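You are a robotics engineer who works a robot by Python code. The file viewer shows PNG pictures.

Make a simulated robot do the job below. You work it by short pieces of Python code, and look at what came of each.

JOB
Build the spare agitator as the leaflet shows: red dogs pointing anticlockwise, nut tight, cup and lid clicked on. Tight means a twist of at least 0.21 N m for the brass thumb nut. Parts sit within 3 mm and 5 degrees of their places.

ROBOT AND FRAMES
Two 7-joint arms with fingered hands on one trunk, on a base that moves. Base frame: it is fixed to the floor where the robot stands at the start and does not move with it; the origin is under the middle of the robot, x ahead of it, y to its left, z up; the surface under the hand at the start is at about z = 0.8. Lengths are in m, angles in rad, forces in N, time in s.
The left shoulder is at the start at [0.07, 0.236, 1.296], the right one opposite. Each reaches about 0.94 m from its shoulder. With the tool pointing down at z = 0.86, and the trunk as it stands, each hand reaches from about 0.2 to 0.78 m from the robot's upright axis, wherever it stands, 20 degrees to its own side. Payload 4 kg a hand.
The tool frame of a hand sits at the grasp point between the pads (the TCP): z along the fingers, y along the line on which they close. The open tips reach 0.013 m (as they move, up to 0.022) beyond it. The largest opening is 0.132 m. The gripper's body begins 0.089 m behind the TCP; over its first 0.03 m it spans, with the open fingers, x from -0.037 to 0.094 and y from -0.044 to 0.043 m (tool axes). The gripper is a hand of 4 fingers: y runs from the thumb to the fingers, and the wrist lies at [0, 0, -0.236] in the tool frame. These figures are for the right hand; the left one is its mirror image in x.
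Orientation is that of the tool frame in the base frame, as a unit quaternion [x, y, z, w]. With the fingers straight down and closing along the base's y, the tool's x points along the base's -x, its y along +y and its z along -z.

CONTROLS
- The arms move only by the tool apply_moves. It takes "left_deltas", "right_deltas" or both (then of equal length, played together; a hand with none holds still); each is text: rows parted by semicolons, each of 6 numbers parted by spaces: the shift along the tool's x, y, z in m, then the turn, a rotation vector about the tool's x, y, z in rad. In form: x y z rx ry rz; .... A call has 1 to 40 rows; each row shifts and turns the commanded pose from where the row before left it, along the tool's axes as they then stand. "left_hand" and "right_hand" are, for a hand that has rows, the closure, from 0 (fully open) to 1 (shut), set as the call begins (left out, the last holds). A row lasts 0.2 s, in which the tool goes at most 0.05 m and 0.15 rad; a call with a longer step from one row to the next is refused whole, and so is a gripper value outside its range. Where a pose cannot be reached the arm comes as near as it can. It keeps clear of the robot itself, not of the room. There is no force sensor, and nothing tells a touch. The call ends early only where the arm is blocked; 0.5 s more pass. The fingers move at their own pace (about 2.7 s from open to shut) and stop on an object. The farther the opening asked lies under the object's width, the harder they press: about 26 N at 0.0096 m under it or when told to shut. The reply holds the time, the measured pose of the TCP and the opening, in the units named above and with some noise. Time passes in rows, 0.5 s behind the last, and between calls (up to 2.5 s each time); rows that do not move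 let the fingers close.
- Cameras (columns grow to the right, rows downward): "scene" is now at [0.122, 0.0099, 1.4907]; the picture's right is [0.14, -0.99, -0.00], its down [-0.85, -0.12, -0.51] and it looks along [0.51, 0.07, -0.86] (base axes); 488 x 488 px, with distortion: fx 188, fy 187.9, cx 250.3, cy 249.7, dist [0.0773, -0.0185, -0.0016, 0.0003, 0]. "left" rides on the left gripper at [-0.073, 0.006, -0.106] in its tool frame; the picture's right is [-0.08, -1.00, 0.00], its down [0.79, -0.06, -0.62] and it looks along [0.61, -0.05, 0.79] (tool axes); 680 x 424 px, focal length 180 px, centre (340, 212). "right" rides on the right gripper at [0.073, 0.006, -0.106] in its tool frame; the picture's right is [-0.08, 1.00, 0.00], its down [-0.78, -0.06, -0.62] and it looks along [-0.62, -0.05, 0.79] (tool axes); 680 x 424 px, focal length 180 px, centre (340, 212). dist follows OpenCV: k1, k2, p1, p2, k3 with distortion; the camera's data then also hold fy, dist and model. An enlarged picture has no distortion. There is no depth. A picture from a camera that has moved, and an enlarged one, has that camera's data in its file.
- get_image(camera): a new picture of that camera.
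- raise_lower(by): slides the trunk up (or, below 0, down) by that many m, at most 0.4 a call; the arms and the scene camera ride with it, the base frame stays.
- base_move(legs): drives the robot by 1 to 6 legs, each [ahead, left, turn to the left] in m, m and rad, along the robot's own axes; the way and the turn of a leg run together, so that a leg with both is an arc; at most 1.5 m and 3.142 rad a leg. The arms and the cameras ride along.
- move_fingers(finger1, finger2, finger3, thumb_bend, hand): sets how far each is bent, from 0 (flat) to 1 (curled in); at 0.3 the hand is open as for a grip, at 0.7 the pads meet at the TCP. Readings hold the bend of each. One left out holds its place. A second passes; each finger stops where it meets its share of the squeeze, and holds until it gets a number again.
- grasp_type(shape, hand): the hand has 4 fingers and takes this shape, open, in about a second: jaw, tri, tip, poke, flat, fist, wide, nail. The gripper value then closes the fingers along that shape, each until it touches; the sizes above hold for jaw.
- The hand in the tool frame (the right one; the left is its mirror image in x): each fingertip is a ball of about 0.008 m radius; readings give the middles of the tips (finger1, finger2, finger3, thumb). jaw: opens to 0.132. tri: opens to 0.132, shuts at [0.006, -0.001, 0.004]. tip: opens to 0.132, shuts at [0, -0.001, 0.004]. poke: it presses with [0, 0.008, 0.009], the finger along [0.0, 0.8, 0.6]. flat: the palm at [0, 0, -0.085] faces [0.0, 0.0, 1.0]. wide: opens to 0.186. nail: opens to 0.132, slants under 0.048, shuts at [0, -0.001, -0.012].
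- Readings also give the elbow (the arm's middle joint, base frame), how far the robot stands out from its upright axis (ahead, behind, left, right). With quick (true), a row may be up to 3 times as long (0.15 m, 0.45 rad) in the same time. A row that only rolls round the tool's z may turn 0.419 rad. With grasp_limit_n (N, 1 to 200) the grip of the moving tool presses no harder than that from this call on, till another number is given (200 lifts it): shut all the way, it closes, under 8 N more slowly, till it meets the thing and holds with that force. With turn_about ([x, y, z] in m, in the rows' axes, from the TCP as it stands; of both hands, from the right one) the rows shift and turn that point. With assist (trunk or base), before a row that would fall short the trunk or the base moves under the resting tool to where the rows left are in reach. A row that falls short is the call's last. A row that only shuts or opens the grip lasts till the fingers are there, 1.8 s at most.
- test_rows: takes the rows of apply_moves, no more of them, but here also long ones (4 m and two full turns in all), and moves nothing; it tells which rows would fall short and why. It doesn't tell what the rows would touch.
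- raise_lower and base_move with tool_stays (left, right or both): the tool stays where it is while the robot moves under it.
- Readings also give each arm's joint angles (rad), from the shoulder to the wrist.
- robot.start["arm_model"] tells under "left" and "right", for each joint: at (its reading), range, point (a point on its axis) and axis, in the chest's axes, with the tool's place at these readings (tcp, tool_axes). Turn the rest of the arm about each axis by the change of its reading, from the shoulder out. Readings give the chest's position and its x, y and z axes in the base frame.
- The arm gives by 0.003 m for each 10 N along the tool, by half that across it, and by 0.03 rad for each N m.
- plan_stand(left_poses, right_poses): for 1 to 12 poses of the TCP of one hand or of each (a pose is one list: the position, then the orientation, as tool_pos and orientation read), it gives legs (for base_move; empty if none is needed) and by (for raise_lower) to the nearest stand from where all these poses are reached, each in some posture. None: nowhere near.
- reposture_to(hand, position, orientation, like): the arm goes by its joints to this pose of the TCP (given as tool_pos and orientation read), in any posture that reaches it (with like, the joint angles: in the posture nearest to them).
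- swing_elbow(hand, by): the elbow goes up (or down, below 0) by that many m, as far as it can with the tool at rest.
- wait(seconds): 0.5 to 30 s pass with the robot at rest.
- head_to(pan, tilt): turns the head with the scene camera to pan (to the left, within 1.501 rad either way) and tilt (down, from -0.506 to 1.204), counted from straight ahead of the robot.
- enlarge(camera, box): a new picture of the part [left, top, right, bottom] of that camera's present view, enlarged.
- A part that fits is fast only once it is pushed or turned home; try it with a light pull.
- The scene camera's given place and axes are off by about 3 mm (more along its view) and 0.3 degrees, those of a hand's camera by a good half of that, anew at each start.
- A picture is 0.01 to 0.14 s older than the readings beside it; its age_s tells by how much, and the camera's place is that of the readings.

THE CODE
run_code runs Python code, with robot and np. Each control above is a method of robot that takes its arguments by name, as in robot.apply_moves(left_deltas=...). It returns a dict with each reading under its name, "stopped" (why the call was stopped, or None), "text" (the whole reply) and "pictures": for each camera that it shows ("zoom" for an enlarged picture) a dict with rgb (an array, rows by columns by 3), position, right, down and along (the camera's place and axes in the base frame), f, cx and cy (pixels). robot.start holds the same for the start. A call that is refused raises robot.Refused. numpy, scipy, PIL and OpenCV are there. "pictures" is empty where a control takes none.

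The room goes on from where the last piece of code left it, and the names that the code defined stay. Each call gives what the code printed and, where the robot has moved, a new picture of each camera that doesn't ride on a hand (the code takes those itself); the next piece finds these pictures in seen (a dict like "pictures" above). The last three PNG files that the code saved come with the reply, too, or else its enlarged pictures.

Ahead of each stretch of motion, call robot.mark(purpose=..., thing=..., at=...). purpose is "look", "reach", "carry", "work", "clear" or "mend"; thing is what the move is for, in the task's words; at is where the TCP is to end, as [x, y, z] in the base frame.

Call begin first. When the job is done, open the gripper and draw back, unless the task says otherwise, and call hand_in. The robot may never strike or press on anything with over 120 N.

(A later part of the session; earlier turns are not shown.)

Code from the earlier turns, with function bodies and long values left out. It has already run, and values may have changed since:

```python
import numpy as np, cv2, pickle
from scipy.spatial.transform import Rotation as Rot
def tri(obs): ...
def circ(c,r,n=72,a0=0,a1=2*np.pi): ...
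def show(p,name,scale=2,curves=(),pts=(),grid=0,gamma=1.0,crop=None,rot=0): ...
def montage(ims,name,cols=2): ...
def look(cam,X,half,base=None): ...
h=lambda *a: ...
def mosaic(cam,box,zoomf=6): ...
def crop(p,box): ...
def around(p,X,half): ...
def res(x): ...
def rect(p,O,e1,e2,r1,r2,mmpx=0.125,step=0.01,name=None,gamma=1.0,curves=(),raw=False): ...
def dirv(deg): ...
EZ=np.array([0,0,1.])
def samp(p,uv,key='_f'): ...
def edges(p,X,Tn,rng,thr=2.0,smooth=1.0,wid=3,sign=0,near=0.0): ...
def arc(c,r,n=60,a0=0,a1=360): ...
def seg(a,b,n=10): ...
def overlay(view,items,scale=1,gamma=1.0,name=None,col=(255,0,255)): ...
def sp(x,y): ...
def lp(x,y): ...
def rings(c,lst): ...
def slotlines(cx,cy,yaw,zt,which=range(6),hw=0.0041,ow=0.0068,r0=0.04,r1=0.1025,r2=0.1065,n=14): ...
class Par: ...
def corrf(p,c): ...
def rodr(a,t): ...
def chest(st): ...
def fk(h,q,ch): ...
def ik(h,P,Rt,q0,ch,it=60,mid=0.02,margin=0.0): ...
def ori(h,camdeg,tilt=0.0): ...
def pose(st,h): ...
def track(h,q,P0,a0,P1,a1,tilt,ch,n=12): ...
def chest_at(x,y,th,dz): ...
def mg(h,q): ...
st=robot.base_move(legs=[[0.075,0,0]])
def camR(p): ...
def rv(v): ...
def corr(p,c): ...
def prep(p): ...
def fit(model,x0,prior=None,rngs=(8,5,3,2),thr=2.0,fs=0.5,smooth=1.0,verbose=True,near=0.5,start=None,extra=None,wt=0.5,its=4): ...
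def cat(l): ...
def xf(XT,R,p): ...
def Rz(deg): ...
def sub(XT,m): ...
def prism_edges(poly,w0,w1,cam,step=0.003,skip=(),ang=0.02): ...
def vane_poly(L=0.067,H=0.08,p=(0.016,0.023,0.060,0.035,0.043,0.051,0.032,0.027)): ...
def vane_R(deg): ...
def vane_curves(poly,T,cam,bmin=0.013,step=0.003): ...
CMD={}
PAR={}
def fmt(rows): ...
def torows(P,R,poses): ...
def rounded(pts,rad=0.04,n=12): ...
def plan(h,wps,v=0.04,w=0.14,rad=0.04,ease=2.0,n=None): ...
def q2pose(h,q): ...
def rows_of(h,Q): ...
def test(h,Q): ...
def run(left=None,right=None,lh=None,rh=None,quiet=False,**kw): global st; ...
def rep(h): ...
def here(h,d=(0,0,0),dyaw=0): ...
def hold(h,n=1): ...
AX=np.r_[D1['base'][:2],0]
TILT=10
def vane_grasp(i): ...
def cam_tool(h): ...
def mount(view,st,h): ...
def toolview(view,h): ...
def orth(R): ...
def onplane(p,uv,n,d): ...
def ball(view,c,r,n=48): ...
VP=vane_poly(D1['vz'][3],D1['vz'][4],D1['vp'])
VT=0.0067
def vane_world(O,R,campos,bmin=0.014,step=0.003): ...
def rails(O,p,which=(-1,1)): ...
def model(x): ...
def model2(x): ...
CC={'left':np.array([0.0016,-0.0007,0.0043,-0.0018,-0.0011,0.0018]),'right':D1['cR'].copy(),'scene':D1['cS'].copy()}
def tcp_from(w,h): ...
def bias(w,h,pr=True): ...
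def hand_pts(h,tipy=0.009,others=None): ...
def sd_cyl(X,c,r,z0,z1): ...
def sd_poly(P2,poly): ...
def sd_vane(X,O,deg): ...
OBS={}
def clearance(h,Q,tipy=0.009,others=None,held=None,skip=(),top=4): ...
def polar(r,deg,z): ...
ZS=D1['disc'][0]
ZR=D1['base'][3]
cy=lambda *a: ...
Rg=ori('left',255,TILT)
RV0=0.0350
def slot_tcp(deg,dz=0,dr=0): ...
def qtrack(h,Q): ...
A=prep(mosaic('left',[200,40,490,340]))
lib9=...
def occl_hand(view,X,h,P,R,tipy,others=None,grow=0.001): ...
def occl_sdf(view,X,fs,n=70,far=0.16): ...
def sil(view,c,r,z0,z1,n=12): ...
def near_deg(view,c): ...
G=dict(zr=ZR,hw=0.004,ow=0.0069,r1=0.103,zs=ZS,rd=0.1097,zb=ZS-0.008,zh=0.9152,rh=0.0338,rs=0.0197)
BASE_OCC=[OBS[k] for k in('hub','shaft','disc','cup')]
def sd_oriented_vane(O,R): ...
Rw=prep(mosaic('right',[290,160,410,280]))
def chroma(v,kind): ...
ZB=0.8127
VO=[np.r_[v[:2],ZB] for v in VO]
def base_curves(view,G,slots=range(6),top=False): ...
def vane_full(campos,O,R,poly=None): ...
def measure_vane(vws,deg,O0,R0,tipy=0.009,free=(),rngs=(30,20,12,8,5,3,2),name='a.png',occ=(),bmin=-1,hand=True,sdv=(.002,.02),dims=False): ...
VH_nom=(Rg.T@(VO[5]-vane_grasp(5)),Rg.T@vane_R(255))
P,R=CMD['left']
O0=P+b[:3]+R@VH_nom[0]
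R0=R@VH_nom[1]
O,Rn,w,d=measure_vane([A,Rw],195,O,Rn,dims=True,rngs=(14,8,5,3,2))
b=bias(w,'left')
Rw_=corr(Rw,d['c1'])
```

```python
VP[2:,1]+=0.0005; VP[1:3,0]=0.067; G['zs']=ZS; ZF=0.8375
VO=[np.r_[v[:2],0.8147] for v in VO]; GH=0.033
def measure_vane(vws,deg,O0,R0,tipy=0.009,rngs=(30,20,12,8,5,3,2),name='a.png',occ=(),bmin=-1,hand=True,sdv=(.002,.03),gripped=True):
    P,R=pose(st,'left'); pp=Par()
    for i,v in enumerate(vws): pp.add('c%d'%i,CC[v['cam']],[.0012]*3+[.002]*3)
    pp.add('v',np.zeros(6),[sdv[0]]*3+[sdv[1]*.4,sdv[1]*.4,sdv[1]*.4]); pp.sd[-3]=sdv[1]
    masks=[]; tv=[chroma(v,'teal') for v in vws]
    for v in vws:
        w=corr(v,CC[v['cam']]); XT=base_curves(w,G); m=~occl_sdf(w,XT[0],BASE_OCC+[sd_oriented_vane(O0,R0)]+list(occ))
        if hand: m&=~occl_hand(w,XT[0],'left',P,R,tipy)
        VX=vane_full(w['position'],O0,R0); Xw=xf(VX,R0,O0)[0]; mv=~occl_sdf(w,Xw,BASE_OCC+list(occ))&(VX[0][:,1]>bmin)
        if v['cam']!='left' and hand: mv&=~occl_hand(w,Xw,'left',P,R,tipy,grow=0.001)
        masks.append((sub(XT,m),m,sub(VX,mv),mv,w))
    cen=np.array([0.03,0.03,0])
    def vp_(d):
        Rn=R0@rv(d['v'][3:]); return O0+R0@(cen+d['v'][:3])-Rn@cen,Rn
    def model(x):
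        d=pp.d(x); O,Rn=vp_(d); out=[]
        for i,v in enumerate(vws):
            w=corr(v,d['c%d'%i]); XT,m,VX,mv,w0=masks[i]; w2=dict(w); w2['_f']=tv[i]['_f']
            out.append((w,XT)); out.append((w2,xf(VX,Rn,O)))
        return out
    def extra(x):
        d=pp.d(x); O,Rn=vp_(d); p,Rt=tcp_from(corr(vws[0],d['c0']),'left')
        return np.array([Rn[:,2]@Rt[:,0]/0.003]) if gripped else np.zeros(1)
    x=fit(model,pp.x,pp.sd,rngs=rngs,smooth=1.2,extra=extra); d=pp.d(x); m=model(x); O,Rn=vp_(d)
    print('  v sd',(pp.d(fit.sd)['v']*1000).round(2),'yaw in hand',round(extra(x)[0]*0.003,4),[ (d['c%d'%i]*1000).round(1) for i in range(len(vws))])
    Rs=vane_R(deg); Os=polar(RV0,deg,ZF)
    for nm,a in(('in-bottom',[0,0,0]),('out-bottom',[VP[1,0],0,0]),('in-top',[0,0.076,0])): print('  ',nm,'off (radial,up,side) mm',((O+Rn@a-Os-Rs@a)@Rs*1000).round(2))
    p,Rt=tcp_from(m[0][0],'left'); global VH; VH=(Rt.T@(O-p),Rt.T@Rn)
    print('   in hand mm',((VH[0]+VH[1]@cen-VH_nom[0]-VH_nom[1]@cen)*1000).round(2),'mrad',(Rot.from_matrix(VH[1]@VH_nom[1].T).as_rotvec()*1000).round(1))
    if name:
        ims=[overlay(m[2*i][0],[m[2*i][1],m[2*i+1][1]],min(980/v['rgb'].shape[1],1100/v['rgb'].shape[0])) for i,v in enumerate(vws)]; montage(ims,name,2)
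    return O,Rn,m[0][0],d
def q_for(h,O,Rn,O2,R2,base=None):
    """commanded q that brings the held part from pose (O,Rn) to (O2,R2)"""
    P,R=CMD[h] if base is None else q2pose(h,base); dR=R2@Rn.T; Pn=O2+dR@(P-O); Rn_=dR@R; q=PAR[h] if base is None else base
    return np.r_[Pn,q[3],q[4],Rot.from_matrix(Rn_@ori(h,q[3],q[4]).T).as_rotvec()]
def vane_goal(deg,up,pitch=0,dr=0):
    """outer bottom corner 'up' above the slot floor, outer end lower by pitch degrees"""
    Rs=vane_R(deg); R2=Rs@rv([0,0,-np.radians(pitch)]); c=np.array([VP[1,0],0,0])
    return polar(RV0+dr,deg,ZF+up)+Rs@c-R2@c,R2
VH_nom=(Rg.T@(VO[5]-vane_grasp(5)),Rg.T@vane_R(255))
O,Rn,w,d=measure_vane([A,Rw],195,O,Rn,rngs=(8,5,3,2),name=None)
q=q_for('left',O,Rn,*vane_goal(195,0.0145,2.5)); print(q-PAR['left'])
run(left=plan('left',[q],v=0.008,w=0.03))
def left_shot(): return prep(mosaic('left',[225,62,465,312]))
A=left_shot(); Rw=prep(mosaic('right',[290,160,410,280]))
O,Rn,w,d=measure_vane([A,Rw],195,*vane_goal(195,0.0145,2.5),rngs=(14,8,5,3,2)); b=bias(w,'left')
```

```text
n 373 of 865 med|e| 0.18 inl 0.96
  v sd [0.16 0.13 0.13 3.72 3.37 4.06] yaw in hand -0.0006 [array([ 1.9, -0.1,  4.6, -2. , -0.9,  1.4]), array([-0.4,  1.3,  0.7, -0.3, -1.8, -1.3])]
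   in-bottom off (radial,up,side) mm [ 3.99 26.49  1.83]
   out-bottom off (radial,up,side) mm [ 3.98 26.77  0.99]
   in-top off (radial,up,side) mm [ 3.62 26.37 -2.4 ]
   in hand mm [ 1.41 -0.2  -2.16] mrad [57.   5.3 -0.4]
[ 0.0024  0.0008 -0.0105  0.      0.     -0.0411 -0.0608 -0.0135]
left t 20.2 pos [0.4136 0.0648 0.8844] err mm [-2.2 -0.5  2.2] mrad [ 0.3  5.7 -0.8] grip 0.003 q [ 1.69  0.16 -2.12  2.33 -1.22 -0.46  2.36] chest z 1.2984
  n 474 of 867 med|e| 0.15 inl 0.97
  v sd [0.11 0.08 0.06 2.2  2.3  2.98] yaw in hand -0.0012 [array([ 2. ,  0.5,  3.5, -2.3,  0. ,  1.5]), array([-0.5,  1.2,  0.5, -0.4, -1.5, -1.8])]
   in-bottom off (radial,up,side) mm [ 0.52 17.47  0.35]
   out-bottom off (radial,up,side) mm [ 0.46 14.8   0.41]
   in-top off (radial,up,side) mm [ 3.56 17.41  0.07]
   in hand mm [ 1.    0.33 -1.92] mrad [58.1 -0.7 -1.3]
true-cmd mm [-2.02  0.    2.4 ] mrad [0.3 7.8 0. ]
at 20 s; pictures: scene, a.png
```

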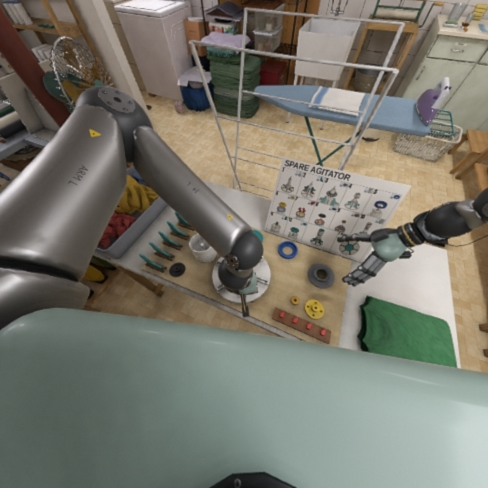

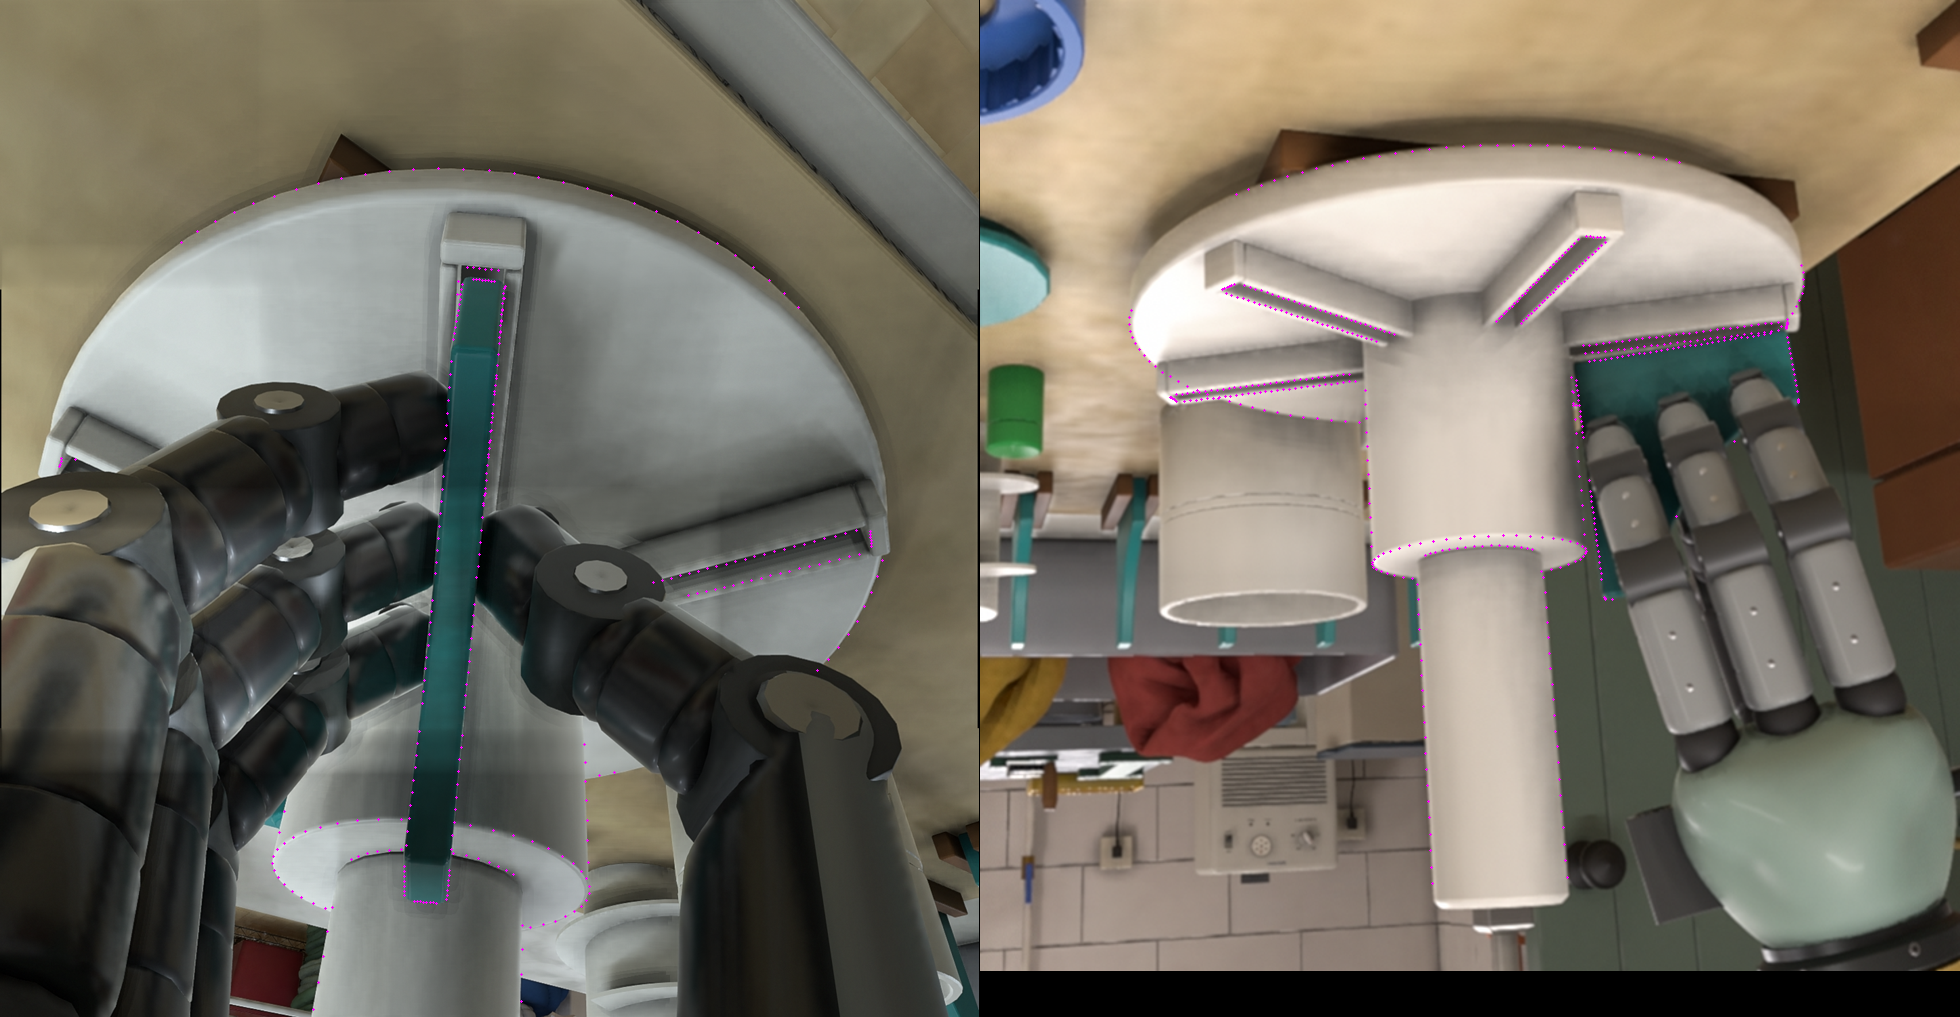

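```python
def insert_rows(deg,O,Rn):
    return np.array([q_for('left',O,Rn,*vane_goal(deg,u,p)) for u,p in((0.0138,2.5),(0.0125,2.5),(0.0105,2.5),(0.008,2.2),(0.005,1.4),(0.002,0.5),(0.0,0),(-0.0008,0))])
robot.mark(purpose='carry',thing='vane into the near slot',at=list(slot_tcp(195)))
run(left=insert_rows(195,O,Rn))
A=left_shot(); Rw=prep(mosaic('right',[290,160,410,280]))
O,Rn,w,d=measure_vane([A,Rw],195,*vane_goal(195,0,0),rngs=(14,8,5,3,2),bmin=0.014); b=bias(w,'left')
```

```text
left t 22.0 pos [0.4154 0.0637 0.8671] err mm [-2.  -1.8  2. ] mrad [-2.2  0.3 -1.8] grip 0.003 q [ 1.65  0.2  -2.13  2.28 -1.17 -0.47  2.27] chest z 1.2985
  n 402 of 740 med|e| 0.15 inl 0.98
  v sd [0.14 0.11 0.06 2.76 2.59 4.32] yaw in hand 0.0008 [array([ 2.6,  0.7,  4. , -3.2, -0.9,  1.8]), array([-0.5,  1.3,  0.7, -0.4, -1.3, -1.6])]
   in-bottom off (radial,up,side) mm [-0.03  0.78  0.06]
   out-bottom off (radial,up,side) mm [-0.03  0.59  0.18]
   in-top off (radial,up,side) mm [ 0.18  0.78 -0.28]
   in hand mm [ 0.76  0.14 -2.25] mrad [67.9 -3.2  0.7]
true-cmd mm [-1.64 -0.11  3.69] mrad [-3.6  1.4 -1.6]
at 22 s; pictures: scene, a.png
```

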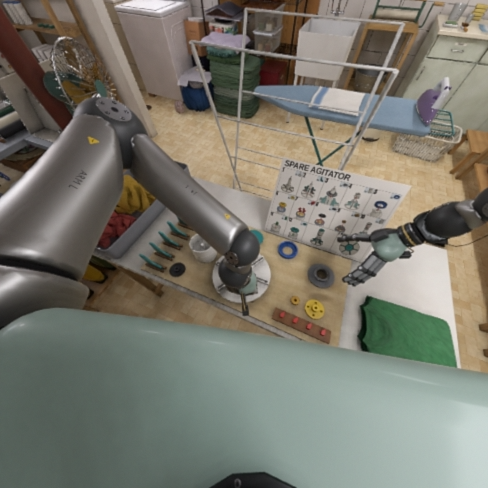

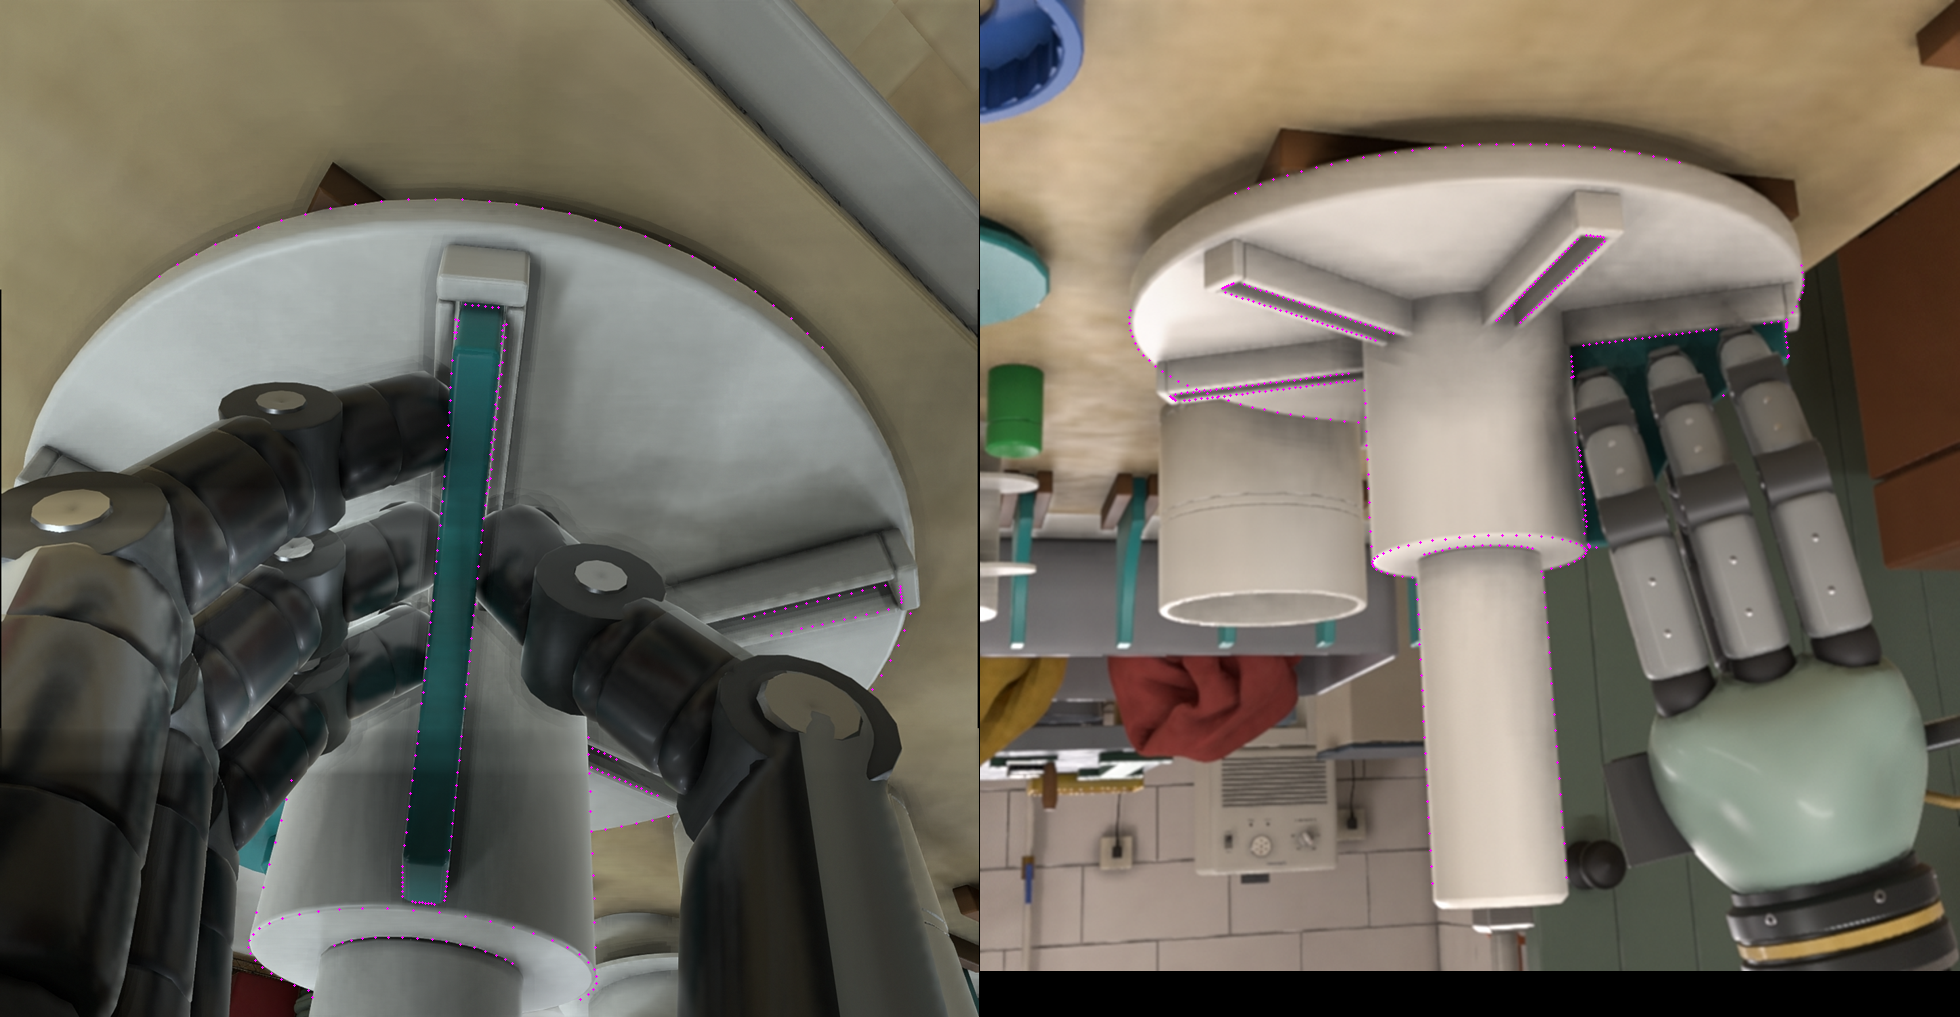

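```python
ZF=0.838
PLACED=[]
def placed(deg):
    PLACED.append(deg); O_=polar(RV0,deg,ZF); OBS['vane%d'%deg]=lambda X:sd_vane(X,O_,deg)
placed(195)
BL=np.array([-0.0019,0.0003,0.0024,0.001,0.007,-0.001])
def pick_q(i,dz=0): return np.r_[vane_grasp(i)-BL[:3]+[0,0,dz],255,TILT,-BL[3:]*0.8]
def up_q(h,d,**k):
    q=here(h,d); return q
p=PAR['left']
wps=[here('left',dirv(195)*0.006+EZ*0.03),[*polar(0.088,190,0.925),195,5],[*polar(0.10,145,0.95),195,5],[*polar(0.14,85,0.965),210,TILT],pick_q(4,0.115),pick_q(4)]
Q=np.vstack([hold('left',2),plan('left',wps,v=0.038,rad=0.04,ease=2.5)]); print(len(Q))
clearance('left',Q,tipy=0.021,skip=('board',),top=6); tx=test('left',Q); print(tx)
```

```text
21
  clear: [(np.float64(2.4), 'vane195', 'row3.5', '[23, 21, 5]'), (np.float64(4.7), 'hub', 'row0', '[23, 21, 5]'), (np.float64(7.2), 'rack4', 'row19', '[0, -22, 4]'), (np.float64(9.4), 'rack3', 'row20', '[0, -44, -39]'), (np.float64(12.6), 'disc', 'row0', '[-23, 21, 5]'), (np.float64(13.5), 'shaft', 'row0', '[41, 0, -108]')]
every row is in reach
left fingertips at the last pose, as now bent (base frame): [[0.688, 0.343, 0.837], [0.694, 0.364, 0.841], [0.7, 0.386, 0.845], [0.675, 0.369, 0.843]]
at 22 s; pictures: scene
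```

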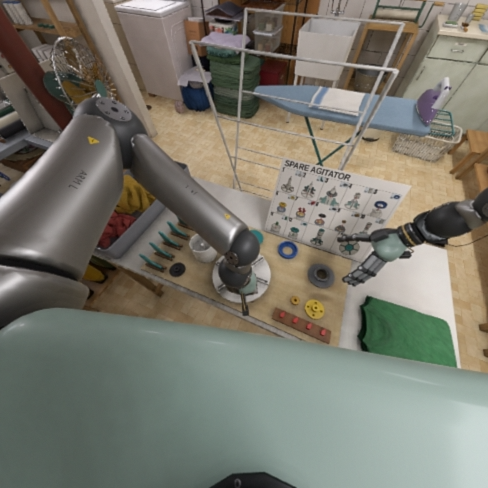

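```python
def checked(h,Q,need=4,**k):
    c=clearance(h,Q,**k); tx=test(h,Q)
    if 'every row' not in tx: print(tx)
    assert 'every row' in tx and c>=need,'not safe'
p=PAR['left']
wps=[np.r_[p[:3]+dirv(195)*0.02+EZ*0.065,195,6,p[5:]*0.5],[*polar(0.10,145,0.955),195,5],[*polar(0.14,85,0.965),210,TILT],pick_q(4,0.115),pick_q(4)]
Q=np.vstack([hold('left',2),plan('left',wps,v=0.036,rad=0.035,ease=2.5)]); print(len(Q))
checked('left',Q,tipy=0.021,skip=('board',))
robot.mark(purpose='reach',thing='next vane in the rack',at=list(vane_grasp(4)))
run(left=Q,lh=0.81)
def check_pick(i,name='a.png'):
    A=prep(mosaic('left',[260,90,430,300]))
    js=[j for j in(i,i-1) if j>=0]
    tv=chroma(A,'teal'); P,R=pose(st,'left'); w0=corr(A,CC['left']); l=[]
    for j in js:
        VX=vane_full(w0['position'],VO[j],vane_R(255)); XT=xf(sub(VX,VX[0][:,1]>0.012),vane_R(255),VO[j])
        l.append(XT if j==i else sub(XT,~occl_hand(w0,XT[0],'left',P,R,0.022)))
    XT=cat(l)
    def model(x): w=corr(A,x); w['_f']=tv['_f']; return [(w,XT)]
    x=fit(model,CC['left'],[.001]*3+[.0015]*3,rngs=(25,14,8,5,3)); w=corr(A,x); p,R=tcp_from(w,'left')
    print('  TCP off (along,up,side) mm',((p-vane_grasp(i))@vane_R(255)*1000).round(2)); bias(w,'left')
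    if name: overlay(w,[XT],0.7,name=name)
    return (p-vane_grasp(i))@vane_R(255)
off=check_pick(4)
```

```text
22
  clear: [(np.float64(4.7), 'hub', 'row0', '[23, 21, 5]'), (np.float64(6.2), 'vane195', 'row3.5', '[23, 21, 5]'), (np.float64(7.2), 'rack4', 'row20', '[0, -22, 4]'), (np.float64(9.4), 'rack3', 'row21', '[0, -44, -39]')]
left t 27.9 pos [0.6856 0.3654 0.8455] err mm [-2.1 -1.7  0.2] mrad [-0.1  0.4 -4.4] grip 0.0249 q [ 1.65  0.62 -2.22  1.29 -1.08  0.06  2.01] chest z 1.2926
  n 67 of 115 med|e| 0.17 inl 0.99
  TCP off (along,up,side) mm [ 0.53 -2.29  0.15]
true-cmd mm [-2.18 -0.18  0.11] mrad [-0.6  4.7 -3.9]
at 28 s; pictures: scene, a.png
```

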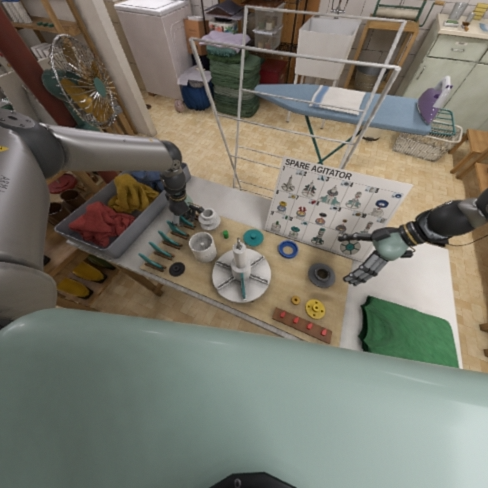

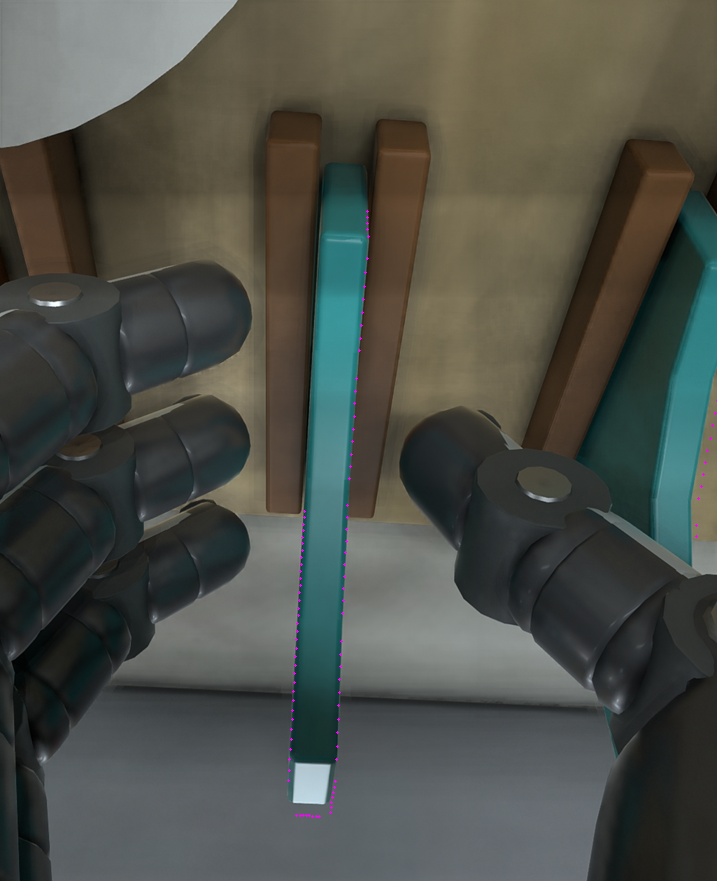

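```python
VH0=(VH_nom[0]+np.array([0.0008,0.0,-0.001]),rv([0.058,0,0])@VH_nom[1]); cen=np.array([0.03,0.03,0])
VH0=(VH_nom[0]+VH_nom[1]@cen+np.array([0.0008,0.0,-0.001])-VH0[1]@cen,VH0[1])
vpts=np.array([[a+(c-a)*t,b_+(d_-b_)*t,w_] for (a,b_),(c,d_) in zip(VP,np.roll(VP,-1,0)) for t in np.linspace(0,1,4) for w_ in(-VT/2,VT/2)])
vheld=vpts@VH0[1].T+VH0[0]
def slot_q(deg,up,pitch=2.5,dr=0,cam=None):
    O2,R2=vane_goal(deg,up,pitch,dr); Rt=R2@VH0[1].T; P=O2-Rt@VH0[0]; cam=deg if cam is None else cam
    return np.r_[P-BL[:3],cam,TILT,Rot.from_matrix(rv(-BL[3:])@Rt@ori('left',cam,TILT).T).as_rotvec()]
def grip_vane():
    run(left=hold('left',1),lh=1.0,grasp_limit_n=15)
    assert 0.0015<st['left_grip_width']<0.008
def lift_wps():
    p=PAR['left']; return [np.r_[p[:3]+[0,0,0.03],255,TILT,p[5:]],[*(p[:3]+[-0.003,0,0.125]),250,TILT]]
def hover_measure(deg,up=0.018,dr=0.0015,**k):
    global A,Rw
    A=left_shot(); Rw=prep(mosaic('right',[290,160,410,280]))
    return measure_vane([A,Rw],deg,*vane_goal(deg,up,2.5,dr),occ=[OBS['vane%d'%a] for a in PLACED],**k)
grip_vane()
wps=lift_wps()+[[*polar(0.16,80,0.97),160,TILT],slot_q(135,0.085,2.5,0.015),slot_q(135,0.018,2.5,0.0015)]
Q=plan('left',wps,v=0.034,rad=0.04,ease=3); print(len(Q))
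checked('left',Q,need=1.5,held=vheld,skip=('board','rack4'))
robot.mark(purpose='carry',thing='vane to the near-left slot',at=list(slot_q(135,0,0)[:3]))
del OBS['rack4']
run(left=Q)
O,Rn,w,d=hover_measure(135); b=bias(w,'left')
```

```text
left t 29.6 pos [0.6861 0.3659 0.8453] err mm [-1.6 -1.2  0. ] mrad [-1.3  2.  -4.3] grip 0.0016 q [ 1.65  0.62 -2.22  1.29 -1.07  0.06  2.01] chest z 1.2925
23
  clear: [(np.float64(0.9), 'hub', 'row22', 'held'), (np.float64(12.9), 'rack3', 'row0', '[0, -40, -39]'), (np.float64(14.5), 'flight', 'row0', '[-23, 41, -46]'), (np.float64(14.9), 'shaft', 'row22', 'held')]
Traceback (most recent call last):
  File "code33", line 21, in <module>
    checked('left',Q,need=1.5,held=vheld,skip=('board','rack4'))
    ~~~~~~~^^^^^^^^^^^^^^^^^^^^^^^^^^^^^^^^^^^^^^^^^^^^^^^^^^^^^
  File "code32", line 5, in checked
    assert 'every row' in tx and c>=need,'not safe'
           ^^^^^^^^^^^^^^^^^^^^^^^^^^^^^
AssertionError: not safe
at 30 s; pictures: scene
```

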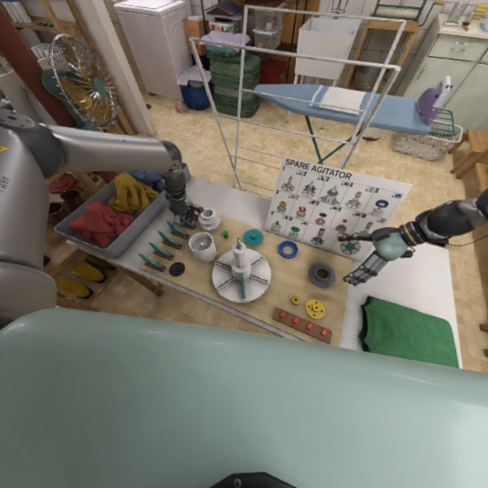

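```python
print(st['left_fingertips'],st['left_bend'])
A=prep(mosaic('left',[270,90,410,300])); show(A,'a.png',0.9)
_clearance=clearance
BIAS={'left':BL,'right':np.zeros(6)}
def clearance(h,Q,**k):
    Q=np.array([np.r_[q,np.zeros(8-len(q))] for q in Q]); Q[:,:3]+=BIAS[h][:3]; Q[:,5:]+=BIAS[h][3:]
    return _clearance(h,Q,**k)
clearance('left',Q,held=vheld,skip=('board','rack4'))
```

```text
[[-0.0232, 0.0083, 0.0066], [-0.0005, 0.0081, 0.0056], [0.0223, 0.0078, 0.0065], [-0.0001, -0.0124, 0.0036]] [0.7, 0.7, 0.7, 0.68]
  clear: [(np.float64(2.7), 'hub', 'row22', 'held'), (np.float64(12.9), 'rack3', 'row0', '[0, -40, -39]'), (np.float64(14.6), 'flight', 'row0', '[-23, 41, -46]'), (np.float64(16.0), 'vane195', 'row22', '[23, 31, -15]')]
at 30 s; pictures: a.png
```

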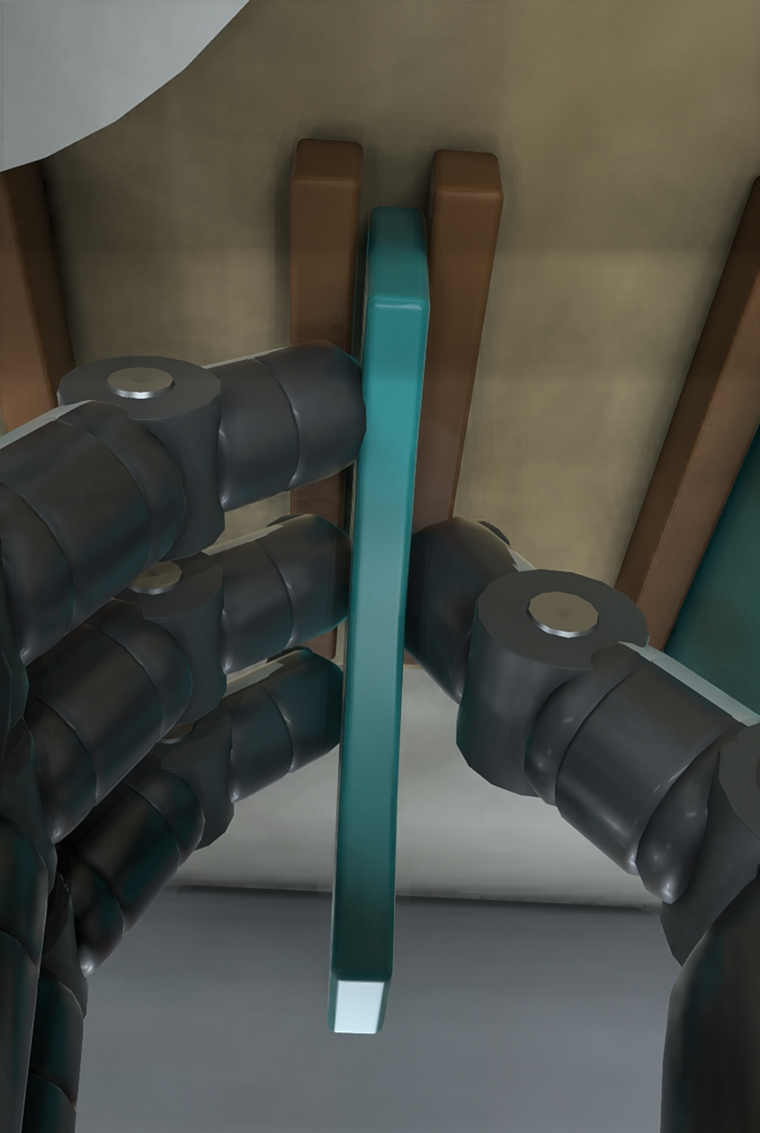

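```python
checked('left',Q,need=1.5,held=vheld,skip=('board','rack4'))
robot.mark(purpose='carry',thing='vane to the near-left slot',at=list(slot_q(135,0,0)[:3]))
del OBS['rack4']
run(left=Q); print(st['left_fingertips'])
O,Rn,w,d=hover_measure(135); b=bias(w,'left')
```

```text
clear: [(np.float64(2.7), 'hub', 'row22', 'held'), (np.float64(12.9), 'rack3', 'row0', '[0, -40, -39]'), (np.float64(14.6), 'flight', 'row0', '[-23, 41, -46]'), (np.float64(16.0), 'vane195', 'row22', '[23, 31, -15]')]
left t 34.6 pos [0.4302 0.131  0.8882] err mm [-2.6 -0.4  1.2] mrad [-0.9  7.2  3.8] grip 0.0012 q [ 1.71  0.73 -2.17  2.38 -0.92 -0.39  0.7 ] chest z 1.2958
[[-0.0232, 0.0083, 0.0066], [-0.0005, 0.0081, 0.0056], [0.0233, 0.0065, 0.0061], [-0.0001, -0.0124, 0.0036]]
  n 400 of 762 med|e| 0.15 inl 0.96
  v sd [0.12 0.13 0.08 2.37 2.54 8.89] yaw in hand -0.0014 [array([ 2.5,  0.4,  2.9, -0.4, -1.3,  2.1]), array([-0.4,  1.4,  0.8, -0.3, -1.3, -1.8])]
   in-bottom off (radial,up,side) mm [ 2.24 20.25  0.45]
   out-bottom off (radial,up,side) mm [ 2.18 17.44  0.31]
   in-top off (radial,up,side) mm [ 5.43 20.18  1.61]
   in hand mm [-0.19 -0.86 -0.68] mrad [43.8  2.3 -1.3]
true-cmd mm [-1.7   0.12  2.35] mrad [ 3.  10.7  2.1]
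at 35 s; pictures: scene, a.png
```

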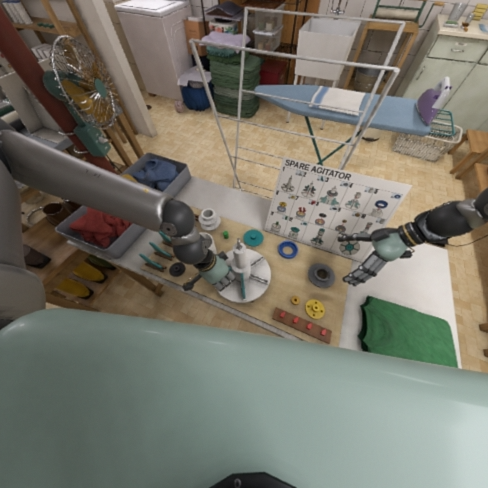

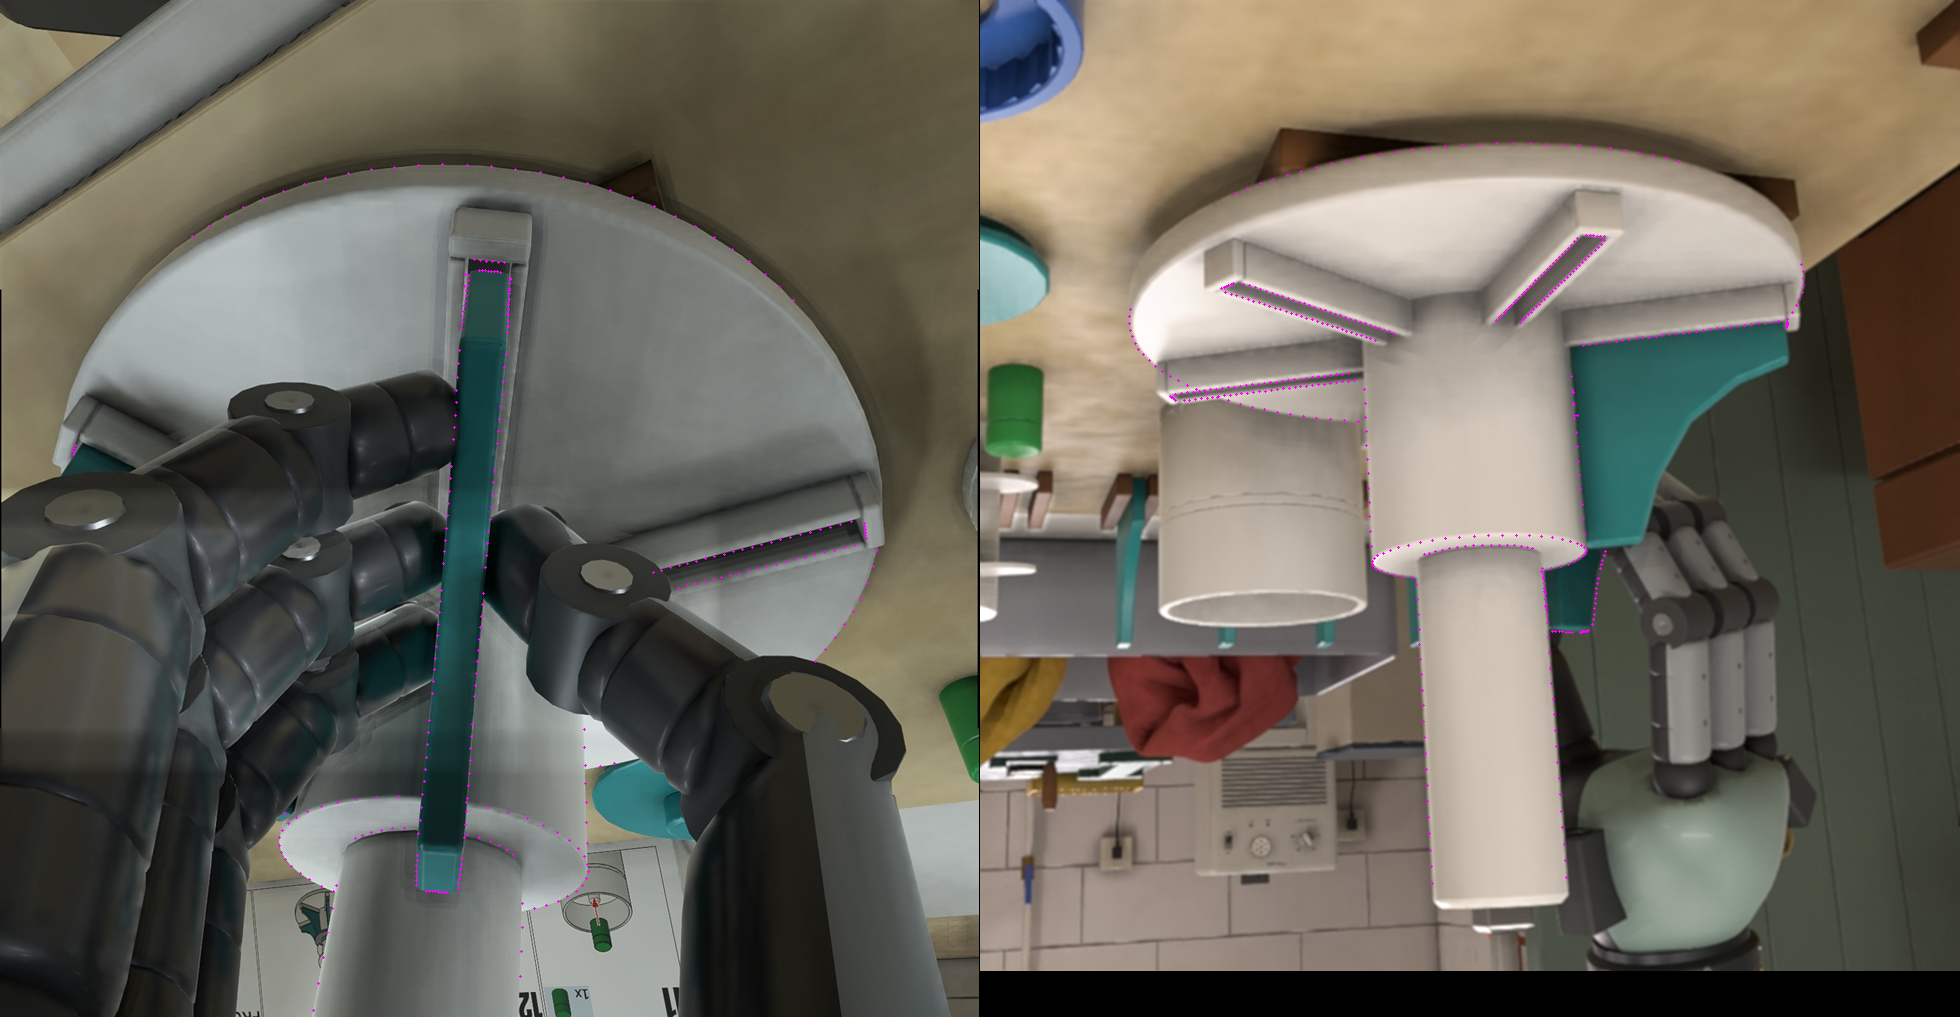

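```python
def vrows(deg,O,Rn,lst): return np.array([q_for('left',O,Rn,*vane_goal(deg,u,p)) for u,p in lst])
def seat_vane(deg,O,Rn):
    global A,Rw
    robot.mark(purpose='carry',thing='vane into its slot',at=list(slot_q(deg,0,0)[:3]))
    run(left=vrows(deg,O,Rn,((0.0155,2.5),(0.0138,2.5),(0.0125,2.5),(0.0105,2.5),(0.008,2.2))))
    occ=[OBS['vane%d'%a] for a in PLACED]
    A=left_shot(); Rw=prep(mosaic('right',[290,160,410,280]))
    O,Rn,w,d=measure_vane([A,Rw],deg,*vane_goal(deg,0.009,2.2),rngs=(20,12,8,5,3,2),bmin=0.006,occ=occ); bias(w,'left')
    up=(O+Rn@[VP[1,0],0,0])[2]-ZF
    if up>0.0102: print('NOT IN'); return False
    run(left=vrows(deg,O,Rn,((0.005,1.4),(0.002,0.5),(0.0,0),(-0.001,0))))
    A=left_shot(); Rw=prep(mosaic('right',[290,160,410,280]))
    O,Rn,w,d=measure_vane([A,Rw],deg,*vane_goal(deg,0,0),rngs=(14,8,5,3,2),bmin=0.014,occ=occ,name='b.png'); bias(w,'left')
    return abs(O[2]-ZF)<0.0012 and abs((O+Rn@[VP[1,0],0,0])[2]-ZF)<0.0012
print(seat_vane(135,O,Rn))
```

```text
left t 35.9 pos [0.4309 0.1273 0.8787] err mm [-2.9 -1.8  1.3] mrad [-0.7  1.1  5.6] grip 0.0012 q [ 1.68  0.7  -2.18  2.37 -0.92 -0.43  0.7 ] chest z 1.2958
  n 314 of 725 med|e| 0.14 inl 0.97
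  v sd [ 0.57  0.27  0.58 21.54  4.84 11.39] yaw in hand -0.0001 [array([ 2. , -0.2,  3.9, -1.8, -1.5,  1.7]), array([-0.3,  1.3,  0.7, -0.4, -1.6, -1.7])]
   in-bottom off (radial,up,side) mm [-0.15 11.08  0.33]
   out-bottom off (radial,up,side) mm [-0.2   8.51  0.45]
   in-top off (radial,up,side) mm [ 2.77 11.03  0.52]
   in hand mm [-0.5  -4.16 -1.69] mrad [37.8 -5.7 -0.3]
true-cmd mm [-3.29 -2.43  2.06] mrad [-0.5  2.8  2.7]
left t 36.8 pos [0.4316 0.1263 0.8693] err mm [-2.6 -1.8  2.8] mrad [-1.   6.9 -0.1] grip 0.0013 q [ 1.67  0.66 -2.17  2.33 -0.94 -0.4   0.72] chest z 1.2959
  n 283 of 712 med|e| 0.14 inl 0.98
  v sd [ 1.01  0.36  0.26 23.28  5.06 11.61] yaw in hand -0.0001 [array([ 1.1, -1. ,  4.3, -1.4, -1.2,  2.5]), array([-0.5,  1.2,  0.9, -0.4, -1.4, -1.5])]
   in-bottom off (radial,up,side) mm [-0.01  0.26 -0.04]
   out-bottom off (radial,up,side) mm [-0.01  0.19  0.09]
   in-top off (radial,up,side) mm [ 0.08  0.26 -0.45]
   in hand mm [ 0.34 -5.07 -2.14] mrad [44.8 -1.2 -0.2]
true-cmd mm [-4.55 -2.69  2.75] mrad [ 1.   6.1 -0.2]
True
at 37 s; pictures: scene, a.png, b.png
```

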